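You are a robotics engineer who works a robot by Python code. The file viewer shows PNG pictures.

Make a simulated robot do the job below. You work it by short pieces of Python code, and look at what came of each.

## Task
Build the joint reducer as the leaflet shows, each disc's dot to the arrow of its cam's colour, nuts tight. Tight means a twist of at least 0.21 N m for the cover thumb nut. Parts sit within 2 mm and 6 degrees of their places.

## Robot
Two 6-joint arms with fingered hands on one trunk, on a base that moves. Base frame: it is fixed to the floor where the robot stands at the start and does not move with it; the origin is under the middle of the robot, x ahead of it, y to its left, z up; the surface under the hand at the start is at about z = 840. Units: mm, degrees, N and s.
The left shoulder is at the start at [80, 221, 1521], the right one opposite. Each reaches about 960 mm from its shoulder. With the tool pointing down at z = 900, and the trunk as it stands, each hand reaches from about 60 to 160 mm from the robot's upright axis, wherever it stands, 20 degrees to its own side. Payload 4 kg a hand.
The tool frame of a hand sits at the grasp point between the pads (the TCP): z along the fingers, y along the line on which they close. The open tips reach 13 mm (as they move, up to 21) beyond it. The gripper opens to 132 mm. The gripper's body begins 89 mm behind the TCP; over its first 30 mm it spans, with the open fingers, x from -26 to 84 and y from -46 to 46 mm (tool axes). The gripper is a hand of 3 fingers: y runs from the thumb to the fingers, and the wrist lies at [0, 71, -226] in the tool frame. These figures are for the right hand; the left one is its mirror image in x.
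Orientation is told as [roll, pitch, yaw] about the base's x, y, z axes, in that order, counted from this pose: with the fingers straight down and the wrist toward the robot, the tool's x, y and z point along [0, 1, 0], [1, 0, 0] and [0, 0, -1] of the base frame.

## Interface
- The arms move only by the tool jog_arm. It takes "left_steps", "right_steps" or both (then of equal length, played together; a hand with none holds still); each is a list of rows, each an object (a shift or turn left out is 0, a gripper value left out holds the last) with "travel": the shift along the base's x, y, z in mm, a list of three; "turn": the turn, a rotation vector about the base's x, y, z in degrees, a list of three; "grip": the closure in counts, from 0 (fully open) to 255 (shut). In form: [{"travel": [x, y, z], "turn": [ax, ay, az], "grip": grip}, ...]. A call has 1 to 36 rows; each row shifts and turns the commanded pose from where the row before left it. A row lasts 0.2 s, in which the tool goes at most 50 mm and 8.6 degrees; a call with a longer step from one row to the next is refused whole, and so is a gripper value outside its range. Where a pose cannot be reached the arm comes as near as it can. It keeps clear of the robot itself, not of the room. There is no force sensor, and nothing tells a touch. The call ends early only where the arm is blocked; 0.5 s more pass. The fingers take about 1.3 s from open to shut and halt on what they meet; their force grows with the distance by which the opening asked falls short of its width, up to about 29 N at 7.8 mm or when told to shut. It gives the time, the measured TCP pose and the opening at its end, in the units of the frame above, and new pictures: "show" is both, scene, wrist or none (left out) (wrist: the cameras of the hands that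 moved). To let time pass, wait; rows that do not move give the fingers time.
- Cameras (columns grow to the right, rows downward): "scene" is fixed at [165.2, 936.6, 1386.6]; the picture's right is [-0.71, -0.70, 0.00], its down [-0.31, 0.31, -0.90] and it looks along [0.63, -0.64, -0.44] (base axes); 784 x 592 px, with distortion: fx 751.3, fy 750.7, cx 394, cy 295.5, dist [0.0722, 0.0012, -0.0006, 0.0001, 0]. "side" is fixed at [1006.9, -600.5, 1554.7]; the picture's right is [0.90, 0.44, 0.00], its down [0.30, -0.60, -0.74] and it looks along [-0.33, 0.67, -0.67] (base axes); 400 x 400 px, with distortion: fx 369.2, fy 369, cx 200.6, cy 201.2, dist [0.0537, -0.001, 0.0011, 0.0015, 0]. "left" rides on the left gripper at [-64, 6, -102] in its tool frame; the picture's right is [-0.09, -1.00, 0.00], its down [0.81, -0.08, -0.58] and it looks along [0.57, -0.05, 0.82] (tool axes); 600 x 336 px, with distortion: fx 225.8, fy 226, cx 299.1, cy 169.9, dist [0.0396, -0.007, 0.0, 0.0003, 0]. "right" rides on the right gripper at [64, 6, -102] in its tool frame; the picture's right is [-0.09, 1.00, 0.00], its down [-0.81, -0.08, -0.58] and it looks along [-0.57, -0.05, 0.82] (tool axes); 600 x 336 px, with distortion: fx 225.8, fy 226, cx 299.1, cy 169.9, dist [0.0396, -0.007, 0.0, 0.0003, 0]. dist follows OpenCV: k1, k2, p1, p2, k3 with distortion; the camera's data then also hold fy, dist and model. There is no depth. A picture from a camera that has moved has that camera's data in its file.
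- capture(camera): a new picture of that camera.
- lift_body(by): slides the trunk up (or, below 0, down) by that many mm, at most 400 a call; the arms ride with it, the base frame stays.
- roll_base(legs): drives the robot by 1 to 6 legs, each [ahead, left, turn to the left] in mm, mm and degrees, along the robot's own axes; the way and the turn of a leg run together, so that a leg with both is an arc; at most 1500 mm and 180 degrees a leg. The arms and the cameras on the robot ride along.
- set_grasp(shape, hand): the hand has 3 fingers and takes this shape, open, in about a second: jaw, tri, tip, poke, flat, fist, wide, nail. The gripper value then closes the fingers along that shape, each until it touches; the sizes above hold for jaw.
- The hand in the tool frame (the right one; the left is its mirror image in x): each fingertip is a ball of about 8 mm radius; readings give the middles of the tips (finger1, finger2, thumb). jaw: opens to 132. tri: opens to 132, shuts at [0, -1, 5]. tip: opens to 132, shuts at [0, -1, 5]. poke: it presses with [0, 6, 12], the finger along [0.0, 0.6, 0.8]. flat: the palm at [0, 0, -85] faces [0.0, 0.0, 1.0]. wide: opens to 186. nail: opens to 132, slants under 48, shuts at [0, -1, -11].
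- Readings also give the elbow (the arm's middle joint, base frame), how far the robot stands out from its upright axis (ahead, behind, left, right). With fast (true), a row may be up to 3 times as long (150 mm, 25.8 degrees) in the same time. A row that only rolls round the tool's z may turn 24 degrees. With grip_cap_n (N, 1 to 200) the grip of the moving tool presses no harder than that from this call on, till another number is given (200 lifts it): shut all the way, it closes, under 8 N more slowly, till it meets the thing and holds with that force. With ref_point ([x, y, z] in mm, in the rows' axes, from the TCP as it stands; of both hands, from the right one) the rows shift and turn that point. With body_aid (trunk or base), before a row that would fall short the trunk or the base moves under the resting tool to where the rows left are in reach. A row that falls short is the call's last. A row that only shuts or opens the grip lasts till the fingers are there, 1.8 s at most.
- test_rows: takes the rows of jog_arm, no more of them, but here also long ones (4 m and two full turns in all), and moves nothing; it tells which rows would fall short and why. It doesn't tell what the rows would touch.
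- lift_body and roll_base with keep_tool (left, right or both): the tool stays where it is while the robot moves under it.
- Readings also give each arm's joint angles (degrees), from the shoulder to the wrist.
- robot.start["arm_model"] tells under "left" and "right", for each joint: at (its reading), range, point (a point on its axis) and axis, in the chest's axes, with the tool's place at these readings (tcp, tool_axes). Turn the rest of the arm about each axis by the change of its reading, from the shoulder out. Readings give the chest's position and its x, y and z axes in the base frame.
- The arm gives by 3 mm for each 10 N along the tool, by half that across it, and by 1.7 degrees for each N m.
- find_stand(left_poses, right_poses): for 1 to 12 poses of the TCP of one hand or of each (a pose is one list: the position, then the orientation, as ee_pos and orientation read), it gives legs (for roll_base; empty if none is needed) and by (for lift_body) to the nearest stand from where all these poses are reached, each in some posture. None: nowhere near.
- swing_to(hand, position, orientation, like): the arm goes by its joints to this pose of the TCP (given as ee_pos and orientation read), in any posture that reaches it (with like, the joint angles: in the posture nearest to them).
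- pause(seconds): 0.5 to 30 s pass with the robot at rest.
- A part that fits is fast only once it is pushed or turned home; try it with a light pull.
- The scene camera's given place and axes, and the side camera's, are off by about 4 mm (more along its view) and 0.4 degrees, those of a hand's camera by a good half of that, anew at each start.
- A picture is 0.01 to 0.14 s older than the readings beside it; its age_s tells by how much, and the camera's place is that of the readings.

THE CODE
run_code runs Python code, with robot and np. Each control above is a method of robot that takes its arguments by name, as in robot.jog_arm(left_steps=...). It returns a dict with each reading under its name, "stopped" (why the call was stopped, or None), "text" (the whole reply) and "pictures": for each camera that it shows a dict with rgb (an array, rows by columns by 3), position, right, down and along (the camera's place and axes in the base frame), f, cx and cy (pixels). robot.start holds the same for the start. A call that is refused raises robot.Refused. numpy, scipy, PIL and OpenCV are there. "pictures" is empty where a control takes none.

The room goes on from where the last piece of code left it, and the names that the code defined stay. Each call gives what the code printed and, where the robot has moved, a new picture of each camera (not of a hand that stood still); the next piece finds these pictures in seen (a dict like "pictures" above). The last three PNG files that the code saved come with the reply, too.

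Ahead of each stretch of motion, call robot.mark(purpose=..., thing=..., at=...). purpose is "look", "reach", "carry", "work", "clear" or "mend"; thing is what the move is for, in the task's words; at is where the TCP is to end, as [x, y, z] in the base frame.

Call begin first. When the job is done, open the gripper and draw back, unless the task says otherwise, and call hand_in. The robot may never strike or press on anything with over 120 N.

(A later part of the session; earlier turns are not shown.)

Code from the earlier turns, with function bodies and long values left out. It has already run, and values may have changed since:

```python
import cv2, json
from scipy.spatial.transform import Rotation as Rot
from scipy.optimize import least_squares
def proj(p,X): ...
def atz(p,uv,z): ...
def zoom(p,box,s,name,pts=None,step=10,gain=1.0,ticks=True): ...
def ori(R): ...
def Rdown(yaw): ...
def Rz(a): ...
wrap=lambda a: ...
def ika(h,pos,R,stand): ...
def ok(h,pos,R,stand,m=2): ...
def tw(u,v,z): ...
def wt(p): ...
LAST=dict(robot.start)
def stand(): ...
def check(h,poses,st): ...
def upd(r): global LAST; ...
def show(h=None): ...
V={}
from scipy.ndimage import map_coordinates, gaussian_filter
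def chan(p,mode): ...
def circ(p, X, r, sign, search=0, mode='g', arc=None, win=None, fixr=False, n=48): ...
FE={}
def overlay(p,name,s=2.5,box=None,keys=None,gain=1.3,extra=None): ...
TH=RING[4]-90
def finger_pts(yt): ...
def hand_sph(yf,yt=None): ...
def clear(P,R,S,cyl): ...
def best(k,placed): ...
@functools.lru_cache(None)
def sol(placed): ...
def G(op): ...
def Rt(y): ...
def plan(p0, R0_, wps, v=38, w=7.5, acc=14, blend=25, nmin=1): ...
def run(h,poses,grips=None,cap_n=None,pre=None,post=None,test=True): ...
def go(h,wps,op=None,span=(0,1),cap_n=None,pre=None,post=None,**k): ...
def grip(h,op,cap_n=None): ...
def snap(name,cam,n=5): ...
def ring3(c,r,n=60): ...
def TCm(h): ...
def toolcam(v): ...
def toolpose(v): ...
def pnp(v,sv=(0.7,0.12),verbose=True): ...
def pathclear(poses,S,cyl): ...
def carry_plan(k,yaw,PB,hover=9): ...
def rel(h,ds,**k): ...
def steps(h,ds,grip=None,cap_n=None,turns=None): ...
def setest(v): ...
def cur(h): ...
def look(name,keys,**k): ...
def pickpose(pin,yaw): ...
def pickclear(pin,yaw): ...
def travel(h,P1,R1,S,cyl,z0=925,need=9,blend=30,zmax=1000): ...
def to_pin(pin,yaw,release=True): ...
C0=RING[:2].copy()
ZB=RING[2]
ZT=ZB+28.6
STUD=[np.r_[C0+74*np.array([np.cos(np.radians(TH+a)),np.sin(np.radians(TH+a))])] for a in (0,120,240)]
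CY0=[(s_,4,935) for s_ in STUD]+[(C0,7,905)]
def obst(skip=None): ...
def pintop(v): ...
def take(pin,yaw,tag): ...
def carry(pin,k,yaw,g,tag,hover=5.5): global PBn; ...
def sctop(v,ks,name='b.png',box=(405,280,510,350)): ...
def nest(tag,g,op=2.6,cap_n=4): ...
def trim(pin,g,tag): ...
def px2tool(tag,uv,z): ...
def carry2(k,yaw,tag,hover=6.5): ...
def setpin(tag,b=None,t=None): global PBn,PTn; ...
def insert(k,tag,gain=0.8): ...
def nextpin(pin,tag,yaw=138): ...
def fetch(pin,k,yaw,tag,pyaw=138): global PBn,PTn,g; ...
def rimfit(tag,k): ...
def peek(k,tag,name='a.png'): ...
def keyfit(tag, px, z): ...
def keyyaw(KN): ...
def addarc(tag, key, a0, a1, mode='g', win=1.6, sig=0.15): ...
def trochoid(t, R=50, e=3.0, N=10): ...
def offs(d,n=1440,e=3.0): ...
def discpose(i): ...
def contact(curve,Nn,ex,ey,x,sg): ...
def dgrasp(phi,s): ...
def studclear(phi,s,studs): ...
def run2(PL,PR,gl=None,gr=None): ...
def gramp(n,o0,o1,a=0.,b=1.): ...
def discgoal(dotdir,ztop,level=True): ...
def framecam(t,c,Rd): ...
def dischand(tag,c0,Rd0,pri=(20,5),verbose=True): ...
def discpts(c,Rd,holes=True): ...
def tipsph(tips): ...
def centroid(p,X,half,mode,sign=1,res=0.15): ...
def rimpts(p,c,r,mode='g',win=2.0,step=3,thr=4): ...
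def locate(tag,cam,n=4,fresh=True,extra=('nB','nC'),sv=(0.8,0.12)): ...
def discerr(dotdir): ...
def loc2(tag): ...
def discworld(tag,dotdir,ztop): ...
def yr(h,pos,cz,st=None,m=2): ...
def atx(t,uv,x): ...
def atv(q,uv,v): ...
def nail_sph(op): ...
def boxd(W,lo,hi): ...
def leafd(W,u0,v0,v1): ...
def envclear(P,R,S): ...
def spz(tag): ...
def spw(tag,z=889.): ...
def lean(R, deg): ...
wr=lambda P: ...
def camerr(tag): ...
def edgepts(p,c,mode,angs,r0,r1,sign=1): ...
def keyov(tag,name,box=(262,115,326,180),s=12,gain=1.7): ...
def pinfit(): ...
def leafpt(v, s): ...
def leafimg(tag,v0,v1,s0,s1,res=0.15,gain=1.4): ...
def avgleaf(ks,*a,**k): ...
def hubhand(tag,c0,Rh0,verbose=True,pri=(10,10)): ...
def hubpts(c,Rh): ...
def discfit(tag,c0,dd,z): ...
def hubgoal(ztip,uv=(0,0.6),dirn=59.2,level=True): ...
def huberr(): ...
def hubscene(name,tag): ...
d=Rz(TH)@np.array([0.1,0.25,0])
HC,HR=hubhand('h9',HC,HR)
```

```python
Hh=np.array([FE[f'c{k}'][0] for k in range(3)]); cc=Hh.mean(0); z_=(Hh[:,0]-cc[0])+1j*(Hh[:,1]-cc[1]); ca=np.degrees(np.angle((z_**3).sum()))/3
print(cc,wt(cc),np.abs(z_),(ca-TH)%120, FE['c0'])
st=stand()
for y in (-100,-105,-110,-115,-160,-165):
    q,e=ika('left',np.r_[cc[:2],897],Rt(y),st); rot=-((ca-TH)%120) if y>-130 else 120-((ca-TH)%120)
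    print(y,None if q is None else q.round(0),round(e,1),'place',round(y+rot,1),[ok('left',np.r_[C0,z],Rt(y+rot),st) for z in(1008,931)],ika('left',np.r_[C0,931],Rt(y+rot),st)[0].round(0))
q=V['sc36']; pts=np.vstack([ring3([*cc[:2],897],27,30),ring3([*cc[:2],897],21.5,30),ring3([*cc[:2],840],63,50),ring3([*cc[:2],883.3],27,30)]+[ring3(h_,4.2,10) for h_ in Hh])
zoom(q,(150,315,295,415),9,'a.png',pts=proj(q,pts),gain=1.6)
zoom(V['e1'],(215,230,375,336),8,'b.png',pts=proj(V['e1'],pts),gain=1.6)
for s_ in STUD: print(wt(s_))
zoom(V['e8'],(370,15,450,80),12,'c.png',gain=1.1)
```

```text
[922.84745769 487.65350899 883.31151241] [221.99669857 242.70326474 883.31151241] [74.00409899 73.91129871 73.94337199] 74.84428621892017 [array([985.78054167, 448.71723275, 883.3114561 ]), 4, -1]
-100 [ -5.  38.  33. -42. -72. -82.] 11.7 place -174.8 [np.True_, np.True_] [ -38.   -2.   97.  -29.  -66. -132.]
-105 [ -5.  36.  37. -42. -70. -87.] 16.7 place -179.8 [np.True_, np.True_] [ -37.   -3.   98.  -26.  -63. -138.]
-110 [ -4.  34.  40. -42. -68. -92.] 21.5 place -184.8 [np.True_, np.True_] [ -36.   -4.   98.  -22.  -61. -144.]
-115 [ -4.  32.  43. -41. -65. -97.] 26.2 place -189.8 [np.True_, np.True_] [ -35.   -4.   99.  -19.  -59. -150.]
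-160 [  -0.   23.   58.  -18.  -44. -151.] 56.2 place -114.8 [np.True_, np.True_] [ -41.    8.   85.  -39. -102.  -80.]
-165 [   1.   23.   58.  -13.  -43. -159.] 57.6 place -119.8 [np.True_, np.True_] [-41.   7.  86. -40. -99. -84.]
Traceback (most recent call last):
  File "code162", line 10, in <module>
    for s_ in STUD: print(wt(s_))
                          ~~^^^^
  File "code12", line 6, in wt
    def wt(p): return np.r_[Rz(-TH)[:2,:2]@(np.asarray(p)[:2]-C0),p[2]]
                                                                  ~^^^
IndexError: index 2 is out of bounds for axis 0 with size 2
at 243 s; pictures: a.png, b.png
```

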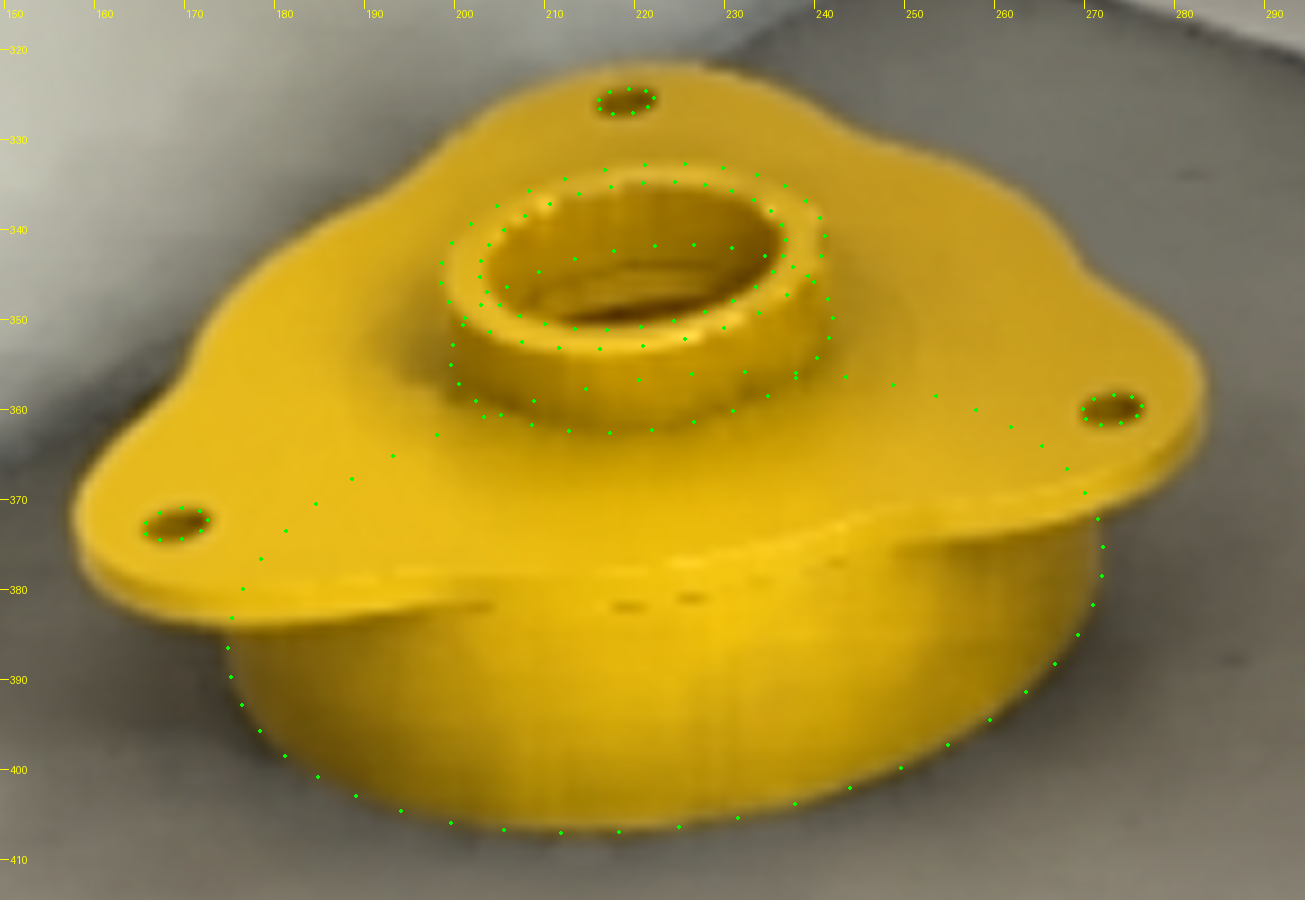

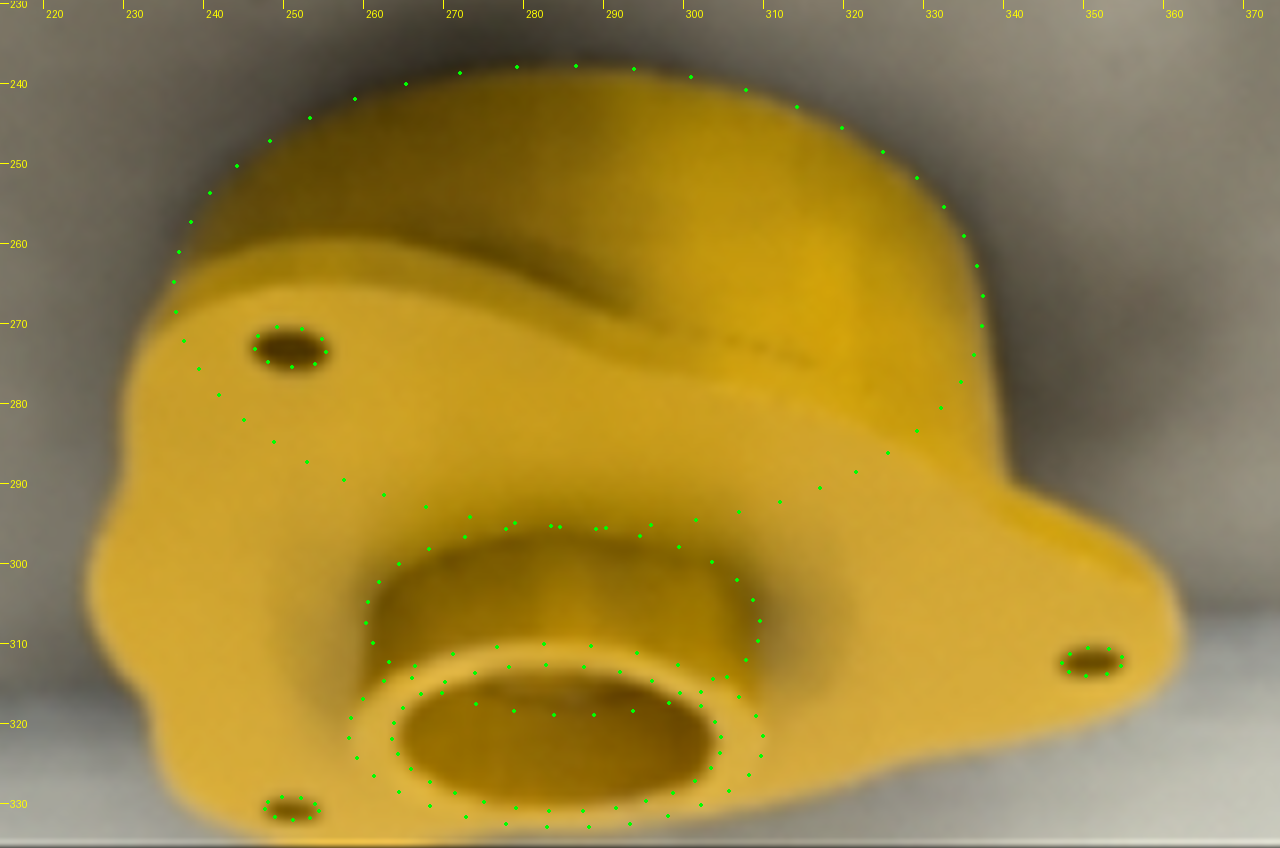

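```python
Rg=Rt(-110); Ph=cc-Rg@np.array([0,1.0,0]); Ph[2]=922
Pl,Rl=cur('left')
PL=plan(Pl,Rl,[(np.r_[Pl[:2],972],Rl),(tw(95,150,968),Rt(-140)),(np.r_[Ph[:2],950],Rg),(Ph,Rg)],blend=28,v=38)
CYH=CY0[:3]+[(C0,20.5,937.2),(C0,37,907.2)]
S=np.vstack([hand_sph(33),[[0,0,-115,47],[-68,6,-108,22],[0,25,-160,42],[0,71,-226,55]]])
print(len(PL),check('left',PL,stand()),pathclear(PL,hand_sph(33),CYH).round(0)[:24],np.array([envclear(P_,R_,S)[2] for P_,R_ in PL]).round(0))
robot.mark(purpose='reach',thing='cover',at=[float(Ph[0]),float(Ph[1]),898.])
run('left',PL,gramp(len(PL),48,62,0.3,0.7))
look('v1',['c0','c1','c2'],cam='left',tol=5)
CH=np.array([[73.95*np.cos(np.radians(120*k)),73.95*np.sin(np.radians(120*k)),0] for k in range(3)])
def covpts(c,Rc): return c+np.vstack([ring3(h_,4.4,12) for h_ in CH]+[ring3([0,0,13.7],20.8,40),ring3([0,0,13.7],26.7,40)])@Rc.T
P_,R_=toolpose('v1'); CW0=Rz(ca+120*round((TH+75-ca)/120))
zoom(V['v1'],(100,0,500,280),3.5,'a.png',pts=proj(V['v1'],covpts(cc,CW0)),gain=1.4,step=50); print(R_.T@(cc-P_))
```

```text
14 .............. [ 5.  5.  5.  5.  5.  7. 10. 14. 14. 16. 18. 21. 21. 21. 22. 25. 30. 37. 43. 51. 59. 67. 75. 83.] [124. 128. 138. 129. 113. 107. 112. 117. 105. 103. 106. 108.  99.  96.]
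left at [922.  490.5 922.3] err [-0.96  1.85  0.3 ] rot [ 0.08 -0.21 -0.1 ] open 61.0 chest 1542.4 t 246.2
v1 c0:4.3 c1:4.5
pnp v1 2 dv [ 0.2  -0.06  0.31 -0.   -0.03 -0.01] rms px 0.03
[ 1.74825639  1.25632874 38.58312243]
at 246 s; pictures: scene, left, side, a.png
```

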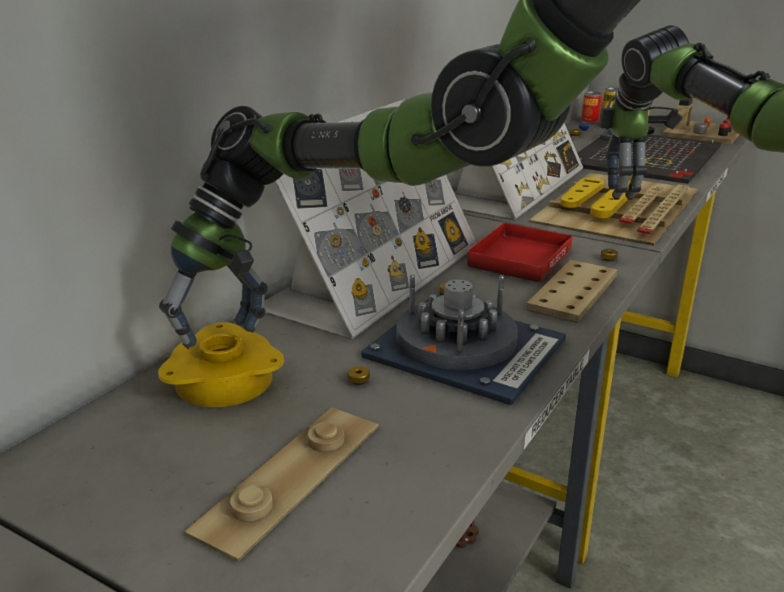

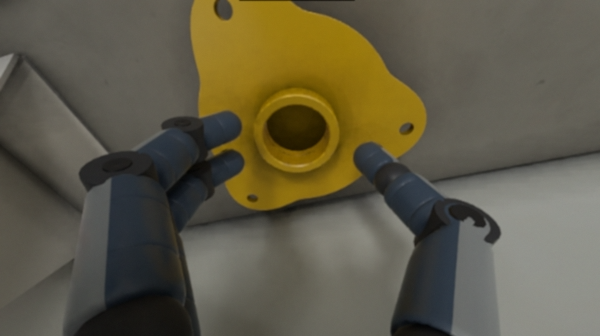

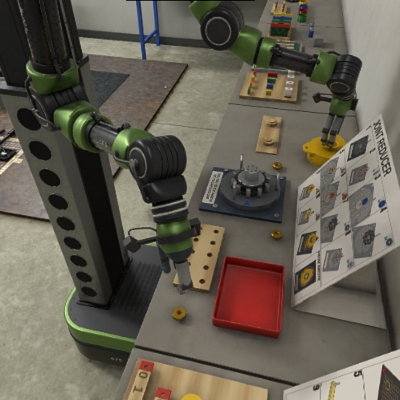

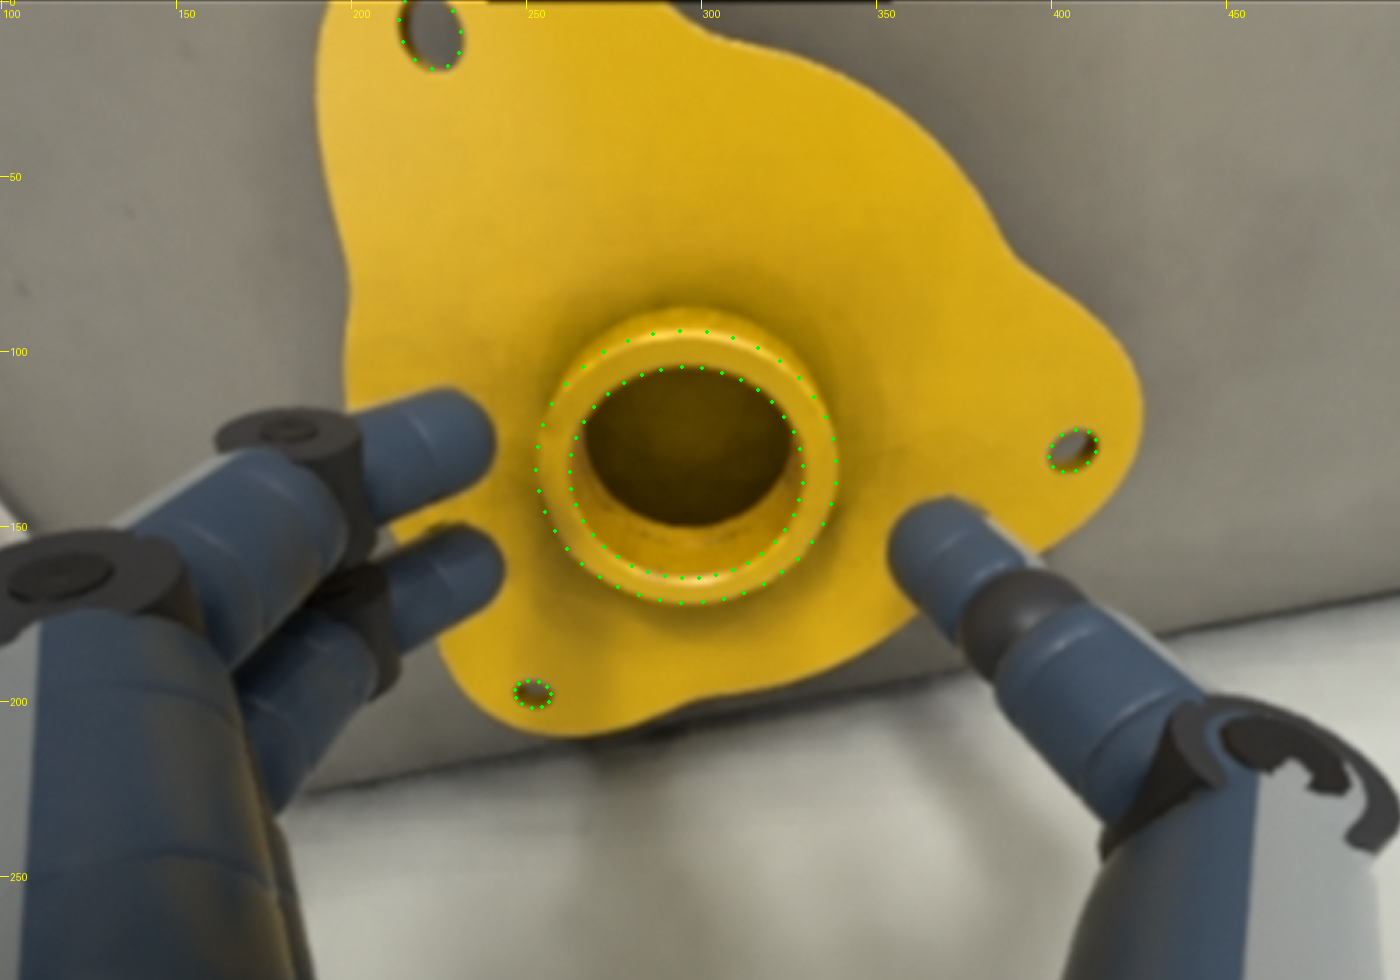

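```python
def covhand(tag,c0,Rc0,verbose=True,pri=(10,10)):
    t=toolcam(tag); c,Rc=np.array(c0,float),Rc0
    for it in range(2):
        q=framecam(t,c,Rc); U=[];M=[];rr=[]
        for X in CH:
            Y,r,rms,inl,con=circ(q,X,4.4,-1,search=3.5 if it==0 else 0,win=1.5,mode='y')
            if inl>.55 and con>12: U.append(proj(q,Y)[0]); M.append(X); rr.append((round(r,2),round(inl,2)))
        U=np.array(U);M=np.array(M); mk=lambda v:(v[:3],Rot.from_rotvec(v[3:],degrees=True).as_matrix()@Rc0)
        f=lambda v:np.r_[((proj(t,mk(v)[0]+M@mk(v)[1].T)-U)/0.15).ravel(),v[3:5]/pri[0],(v[2]-c0[2])/pri[1]]
        o=least_squares(f,np.r_[c0,0,0,0]); c,Rc=mk(o.x)
    if verbose: print('holes',[tuple(map(float,x)) for x in rr],'centre',c.round(2),'tilt',np.degrees(Rc[:2,2]).round(2),'hole dir',np.degrees(np.arctan2(Rc[1,0],Rc[0,0])).round(2),'sd',np.sqrt(np.diag(np.linalg.inv(o.jac.T@o.jac))).round(2))
    return c,Rc
c=R_.T@(cc-P_); Rc=R_.T@CW0; want=np.array([0,1.0,15.0]); d=R_@(c-want); d[:2]*=0.8; print(d)
steps('left',[d*[.6,.6,.3],d*[.4,.4,.42],d*[0,0,.28]])
snap('v2','left'); c2,Rc2=covhand('v2',want,Rc); print('expected tilt',np.degrees(Rc[:2,2]).round(2))
if np.abs(c2-want).max()<1.5:
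    upd(robot.jog_arm(left_steps=[{'grip':255}],grip_cap_n=22)); show('left')
    snap('v3','left'); c2,Rc2=covhand('v3',c2,Rc2)
    zoom(V['v3'],(100,0,500,280),3.5,'a.png',pts=proj(toolcam('v3'),covpts(c2,Rc2)),gain=1.4,step=50)
```

```text
[  1.38917105  -0.35923742 -23.58111148]
moved [  3.1  -0.7 -22.7] asked [  1.4  -0.4 -23.6] at [924.3 488.4 899.2] open 61.0 
holes [(4.46, 0.83), (4.28, 0.71), (4.24, 1.0)] centre [-0.01  0.56 16.43] tilt [-0.21  0.03] hole dir -94.88 sd [0.08 0.26 0.31 0.63 0.53 0.15]
expected tilt [ 0.07 -0.03]
left [924.2, 488.8, 899.0] [0.3, 0.0, -96.7] open 45.9 [[-11.9, 31.9, 4.6], [12.3, 30.5, 4.6], [0.5, -31.0, 4.2]] [-4.7, 33.2, 0.0, 42.0, -41.7, -68.3, -92.0]
t 248.6 stop None base [336.0, 94.4, 13.6] chest [338.7, 97.2, 1542.4]
holes [(4.43, 0.9), (4.24, 0.71), (4.31, 1.0)] centre [ 0.22  1.26 16.83] tilt [-1.03  1.23] hole dir -95.24 sd [0.08 0.24 0.25 0.57 0.45 0.14]
at 249 s; pictures: scene, left, side, a.png
```

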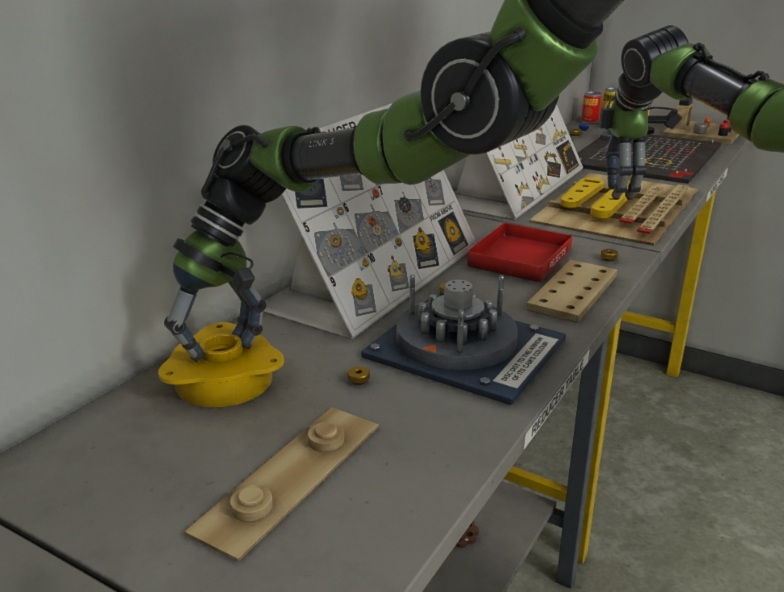

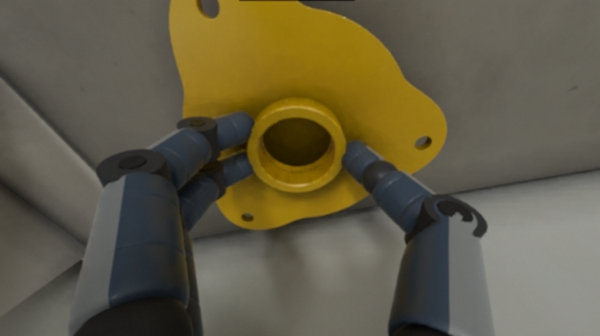

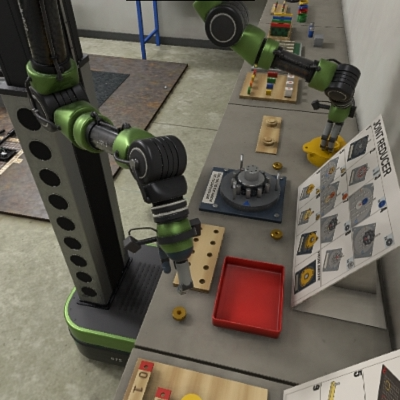

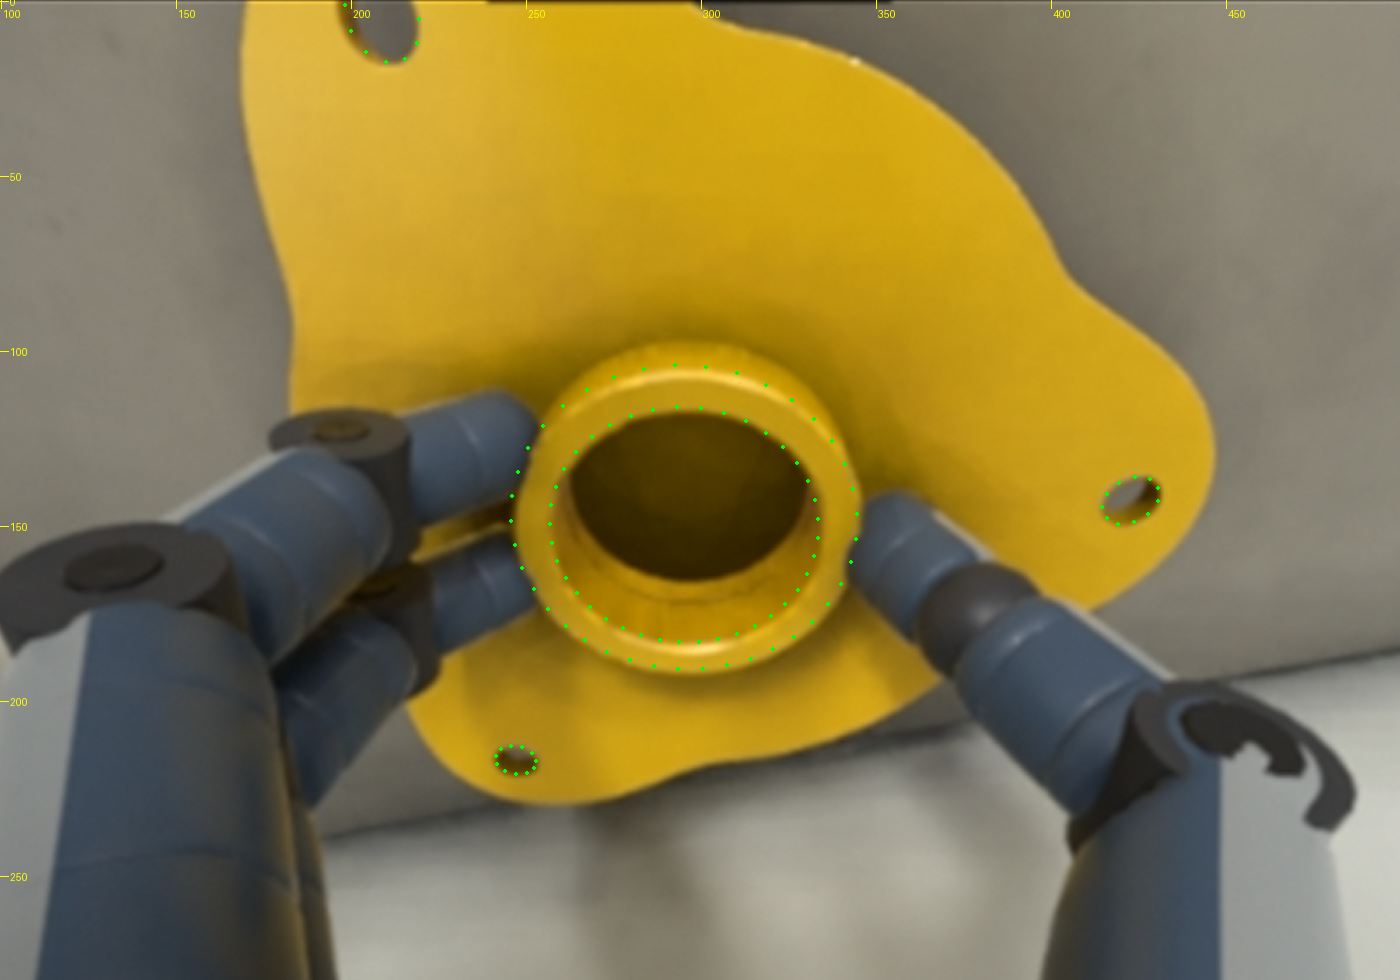

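```python
c0_,Rc0_=covhand('v2',want,Rc,pri=(0.05,10))
def yedge(p,uv,nrm,w=4):
    s=np.linspace(-w,w,41); P=uv[:,None]+nrm[:,None]*s[None,:,None]; ch=chan(p,'y')
    I=cv2.remap(ch,P[...,0].astype(np.float32),P[...,1].astype(np.float32),cv2.INTER_CUBIC,borderMode=cv2.BORDER_REPLICATE)
    Gd=np.clip(-np.gradient(gaussian_filter(I,(0,2.5),mode='nearest'),axis=1),0,None); gm=Gd.max(1); Wt=np.clip(Gd-.5*gm[:,None],0,None)
    return (Wt*s).sum(1)/(Wt.sum(1)+1e-9),I[:,2]-I[:,-3]
p=V['v2']; ch=chan(p,'y'); m=(ch>0.5*np.median(ch[40:80,250:350])).astype(np.uint8); cs,_=cv2.findContours(m,cv2.RETR_EXTERNAL,cv2.CHAIN_APPROX_NONE); cs=max(cs,key=len)[:,0].astype(float)
sm=gaussian_filter(cs,(3,0),mode='wrap'); tg=np.gradient(sm,axis=0); tg/=np.linalg.norm(tg,axis=1)[:,None]; nr=np.c_[-tg[:,1],tg[:,0]]; nr*=np.sign(np.median(((sm-sm.mean(0))*nr).sum(1)))
sm,nr=sm[::4],nr[::4]; off,con=yedge(p,sm,nr); sm=sm+nr*off[:,None]
q=framecam(toolcam('v2'),c0_,Rc0_); A=atz(q,sm,0); B=atz(q,sm+nr*0.5,0); Nn=(B-A); Nn/=np.linalg.norm(Nn,axis=1)[:,None]
face=((q['position']-A)[:,:2]*Nn[:,:2]).sum(1)>0; A[face]=atz(q,sm[face],-5.5); rad=np.linalg.norm(A[:,:2],axis=1)
keep=(sm[:,1]>5)&(rad>61)&(con>30)&~((sm[:,0]<235)&(sm[:,1]>100)&(sm[:,1]<215))&~((sm[:,0]>350)&(sm[:,1]>165)&(sm[:,1]<205))
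CO=A[keep]; CN=Nn[keep]; print(len(CO))
def covtrack(tag,c0,Rc0,verbose=True):
    t=toolcam(tag); c,Rc=np.array(c0,float),Rc0
    for it in range(3):
        uv=proj(t,c+CO@Rc.T); n=proj(t,c+(CO+CN*.3)@Rc.T)-uv; n/=np.linalg.norm(n,axis=1)[:,None]
        off,con=yedge(t,uv,n,5 if it==0 else 3); g=con>25; E=uv+n*off[:,None]
        q=framecam(t,c,Rc); U=[];M=[]
        for X in CH[:2] if False else CH:
            Y,r,rms,inl,cn=circ(q,X,4.4,-1,win=1.5,mode='y')
            if inl>.6 and cn>12 and proj(q,X)[0,1]>20: U.append(proj(q,Y)[0]); M.append(X)
        U=np.array(U).reshape(-1,2);M=np.array(M).reshape(-1,3); mk=lambda v:(v[:3],Rot.from_rotvec(v[3:],degrees=True).as_matrix()@Rc0)
        f=lambda v:np.r_[((proj(t,mk(v)[0]+CO[g]@mk(v)[1].T)-E[g])*n[g]).sum(1)/0.3,((proj(t,mk(v)[0]+M@mk(v)[1].T)-U)/0.25).ravel() if len(M) else []]
        o=least_squares(f,np.r_[c,Rot.from_matrix(Rc@Rc0.T).as_rotvec(degrees=True)],loss='cauchy',f_scale=1.5); c,Rc=mk(o.x)
    if verbose: print('edge',g.sum(),'holes',len(M),'centre',c.round(2),'tilt',np.degrees(Rc[:2,2]).round(2),'hole dir',np.degrees(np.arctan2(Rc[1,0],Rc[0,0])).round(2),'rms',np.sqrt(np.mean(o.fun**2)).round(2))
    return c,Rc
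covtrack('v2',c0_,Rc0_); c3,Rc3=covtrack('v3',c0_,Rc0_)
robot.mark(purpose='carry',thing='cover',at=[float(C0[0]),float(C0[1]),933.])
steps('left',[[0,0,4],[0,0,7],[0,0,5]]); snap('v4','left'); c4,Rc4=covtrack('v4',c3,Rc3); print(LAST['left_fingertips'])
zoom(V['v4'],(100,0,500,280),3.5,'a.png',pts=proj(toolcam('v4'),np.vstack([covpts(c4,Rc4),c4+CO@Rc4.T])),gain=1.4,step=50)
```

```text
holes [(4.46, 0.83), (4.26, 0.71), (4.25, 1.0)] centre [ 0.02  0.5  16.36] tilt [ 0.04 -0.06] hole dir -94.84 sd [0.04 0.05 0.09 0.05 0.05 0.04]
117
edge 117 holes 2 centre [ 0.02  0.5  16.36] tilt [ 0.03 -0.06] hole dir -94.84 rms 0.08
edge 114 holes 2 centre [ 0.18  0.76 16.16] tilt [ 0.12 -0.04] hole dir -94.88 rms 0.27
moved [ 1.2 -0.2 14.3] asked [ 0  0 16] at [925.4 488.6 913.3] open 45.9 
edge 114 holes 2 centre [ 0.01  1.15 16.  ] tilt [-0.02  0.48] hole dir -95.19 rms 0.3
[[-11.9, 31.9, 4.6], [12.3, 30.5, 4.6], [0.9, -30.1, 4.4]]
at 250 s; pictures: scene, left, side, a.png
```

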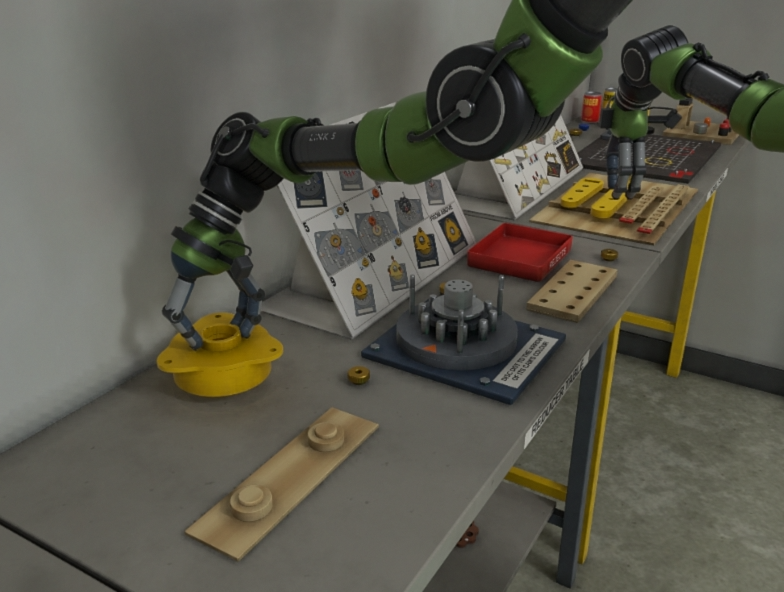

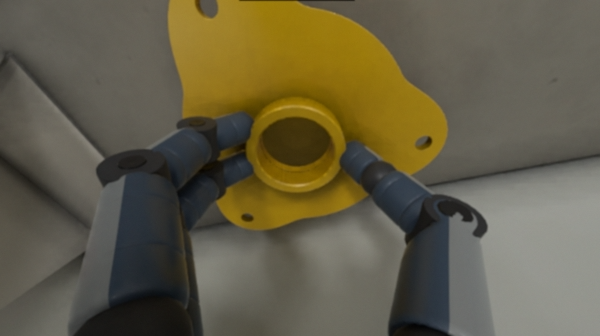

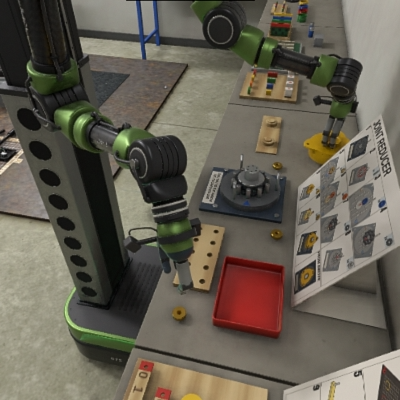

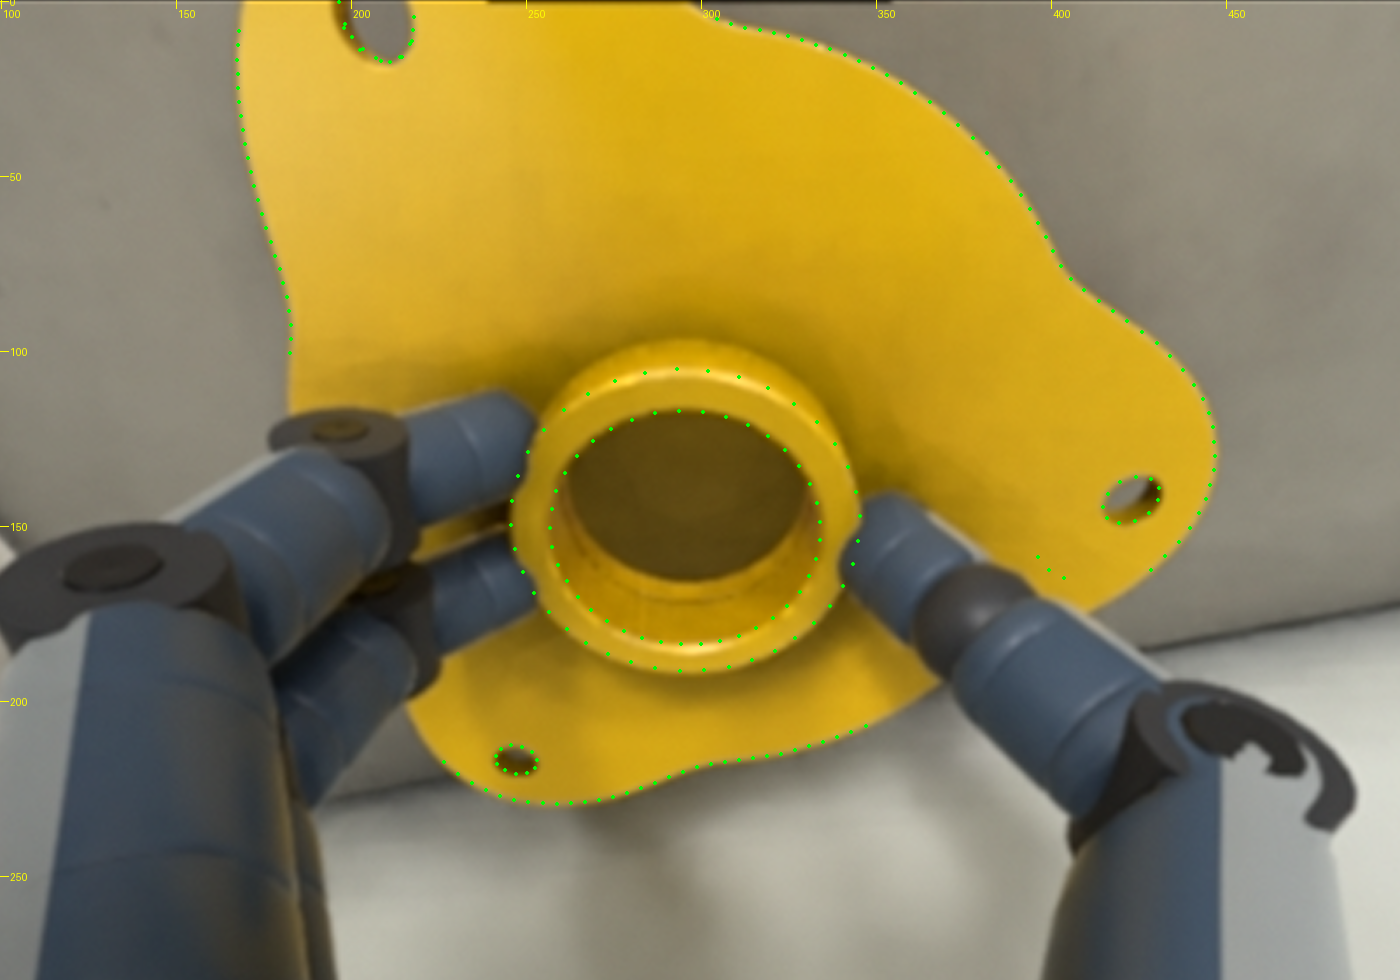

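```python
VC,VR=c4.copy(),Rc4.copy()
def covgoal(ztop,level=True,uv=(0,0),dirn=0.):
    Rw=Rz(TH+dirn); R=Rw@VR.T
    if not level: R=Rdown(ori(R)[2])
    return tw(*uv,ztop)-R@VC,R
Pg,Rg=covgoal(956,False); print(wt(Pg),wrap(ori(Rg)[2]-TH))
Pl,Rl=cur('left')
PL=plan(Pl,Rl,[(Pl+[-15,0,40],Rl),(tw(85,200,1008),Rt(-135)),(np.r_[Pg[:2],1010],Rg),(Pg,Rg)],blend=25,v=30,acc=8,w=6.5)
th=np.radians(np.arange(0,360,10)); Dd=np.stack([np.cos(th),np.sin(th),0*th],1)
Sc=np.vstack([np.c_[Dd*60+[0,0,z],np.full(36,2.8)] for z in(-40.5,-30,-20,-10)]+[np.c_[Dd*(62+24*np.clip(np.cos(3*th),0,1)**.5)[:,None]+[0,0,-3],np.full(36,3)]])
S=np.c_[VC+Sc[:,:3]@VR.T,Sc[:,3]]
print(len(PL),check('left',PL,stand()),pathclear(PL,S,CYH+[(FE[f't{k}'][0],6,ZT) for k in range(10)]).round(0),np.array([envclear(P_,R_,S)[2] for P_,R_ in PL]).round(0))
```

```text
[  1.14573109  -0.09222195 971.99889925] 174.81487373824234
20 .................... [99. 99. 99. 99. 99. 99. 99. 99. 99. 99. 99. 99. 99. 99. 99. 99. 99. 99. 99. 99. 99. 99. 99. 99. 99. 99. 99. 99. 99. 99. 99. 99. 99. 99. 95. 90. 85. 79. 74.
 70. 65. 59. 54. 48. 43. 38. 34. 29. 25. 22. 18. 14. 12. 12. 13. 13. 13. 13. 13. 14. 15. 14. 14. 14. 11.  8.  7.  7.  7.  7.  7.  7.  7.  7.  7.  7.] [123. 123. 122. 117. 101.  89.  84.  88.  98.  99.  93.  88.  88.  92.  97. 105. 112. 106. 100.  98.]
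at 250 s; pictures: none, as the robot has not moved
```

```python
run('left',PL)
snap('v5','left',6); locate('v5','left',fresh=False); locate('v5','left',fresh=False); VC,VR=covtrack('v5',VC,VR)
def coverr():
    P_,R_=cur('left'); Rw=R_@VR; c=P_+R_@VC
    Hs=np.array([wt(c+Rw@(h_+[0,0,-6]))[:2]-wt(np.r_[s_[:2],0])[:2] for h_,s_ in zip(CH,STUD)])
    print('plate top',wt(c).round(2),'tilt',np.degrees(Rw[:2,2]).round(2),'yaw',round(wrap(np.degrees(np.arctan2(Rw[1,0],Rw[0,0]))-TH),2),'hole errs',Hs.round(2).tolist(),LAST['left_fingertips']); return c,Rw
coverr()
overlay(V['v5'],'a.png',2.5,keys=['nB','nC'],extra=[('rim',np.r_[C0,ZB],85.85),('hub',tw(0,-0.6,937.2),19)]+[('s',np.r_[s_[:2],935],4) for s_ in STUD])
def covscene(name,tag,cam='scene'):
    snap(tag,cam,10); P_,R_=cur('left'); Rw=R_@VR; c=P_+R_@VC
    pts=np.vstack([covpts(c,Rw)]+[ring3(np.r_[s_[:2],935],4,10) for s_ in STUD])
    zoom(V[tag],(385,235,535,365) if cam=='scene' else (210,140,295,215),9 if cam=='scene' else 12,name,gain=1.8,pts=proj(V[tag],pts))
covscene('b.png','sc37'); covscene('c.png','sd37','side')
```

```text
left at [763.1 200.1 973.1] err [-1.16 -0.2   1.1 ] rot [-0.03  0.2   0.39] open 45.8 chest 1542.7 t 254.1
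locate ['nB'] rim 24 inl 18 dv [-0.33  0.17  0.78  0.02  0.   -0.03] lm res 0.11
locate ['nB'] rim 25 inl 17 dv [-0.55  0.3   0.84  0.02  0.   -0.02] lm res 0.06
edge 114 holes 2 centre [-0.12  1.15 16.45] tilt [-0.21  0.72] hole dir -95.41 rms 0.83
plate top [ -0.08   0.56 956.93] tilt [-0.52 -0.18] yaw 0.54 hole errs [[-0.08, 1.26], [-0.6, 0.17], [0.61, 0.26]] [[-11.9, 31.9, 4.6], [12.3, 30.5, 4.6], [0.9, -30.1, 4.4]]
at 254 s; pictures: scene, left, side, a.png, b.png, c.png
```

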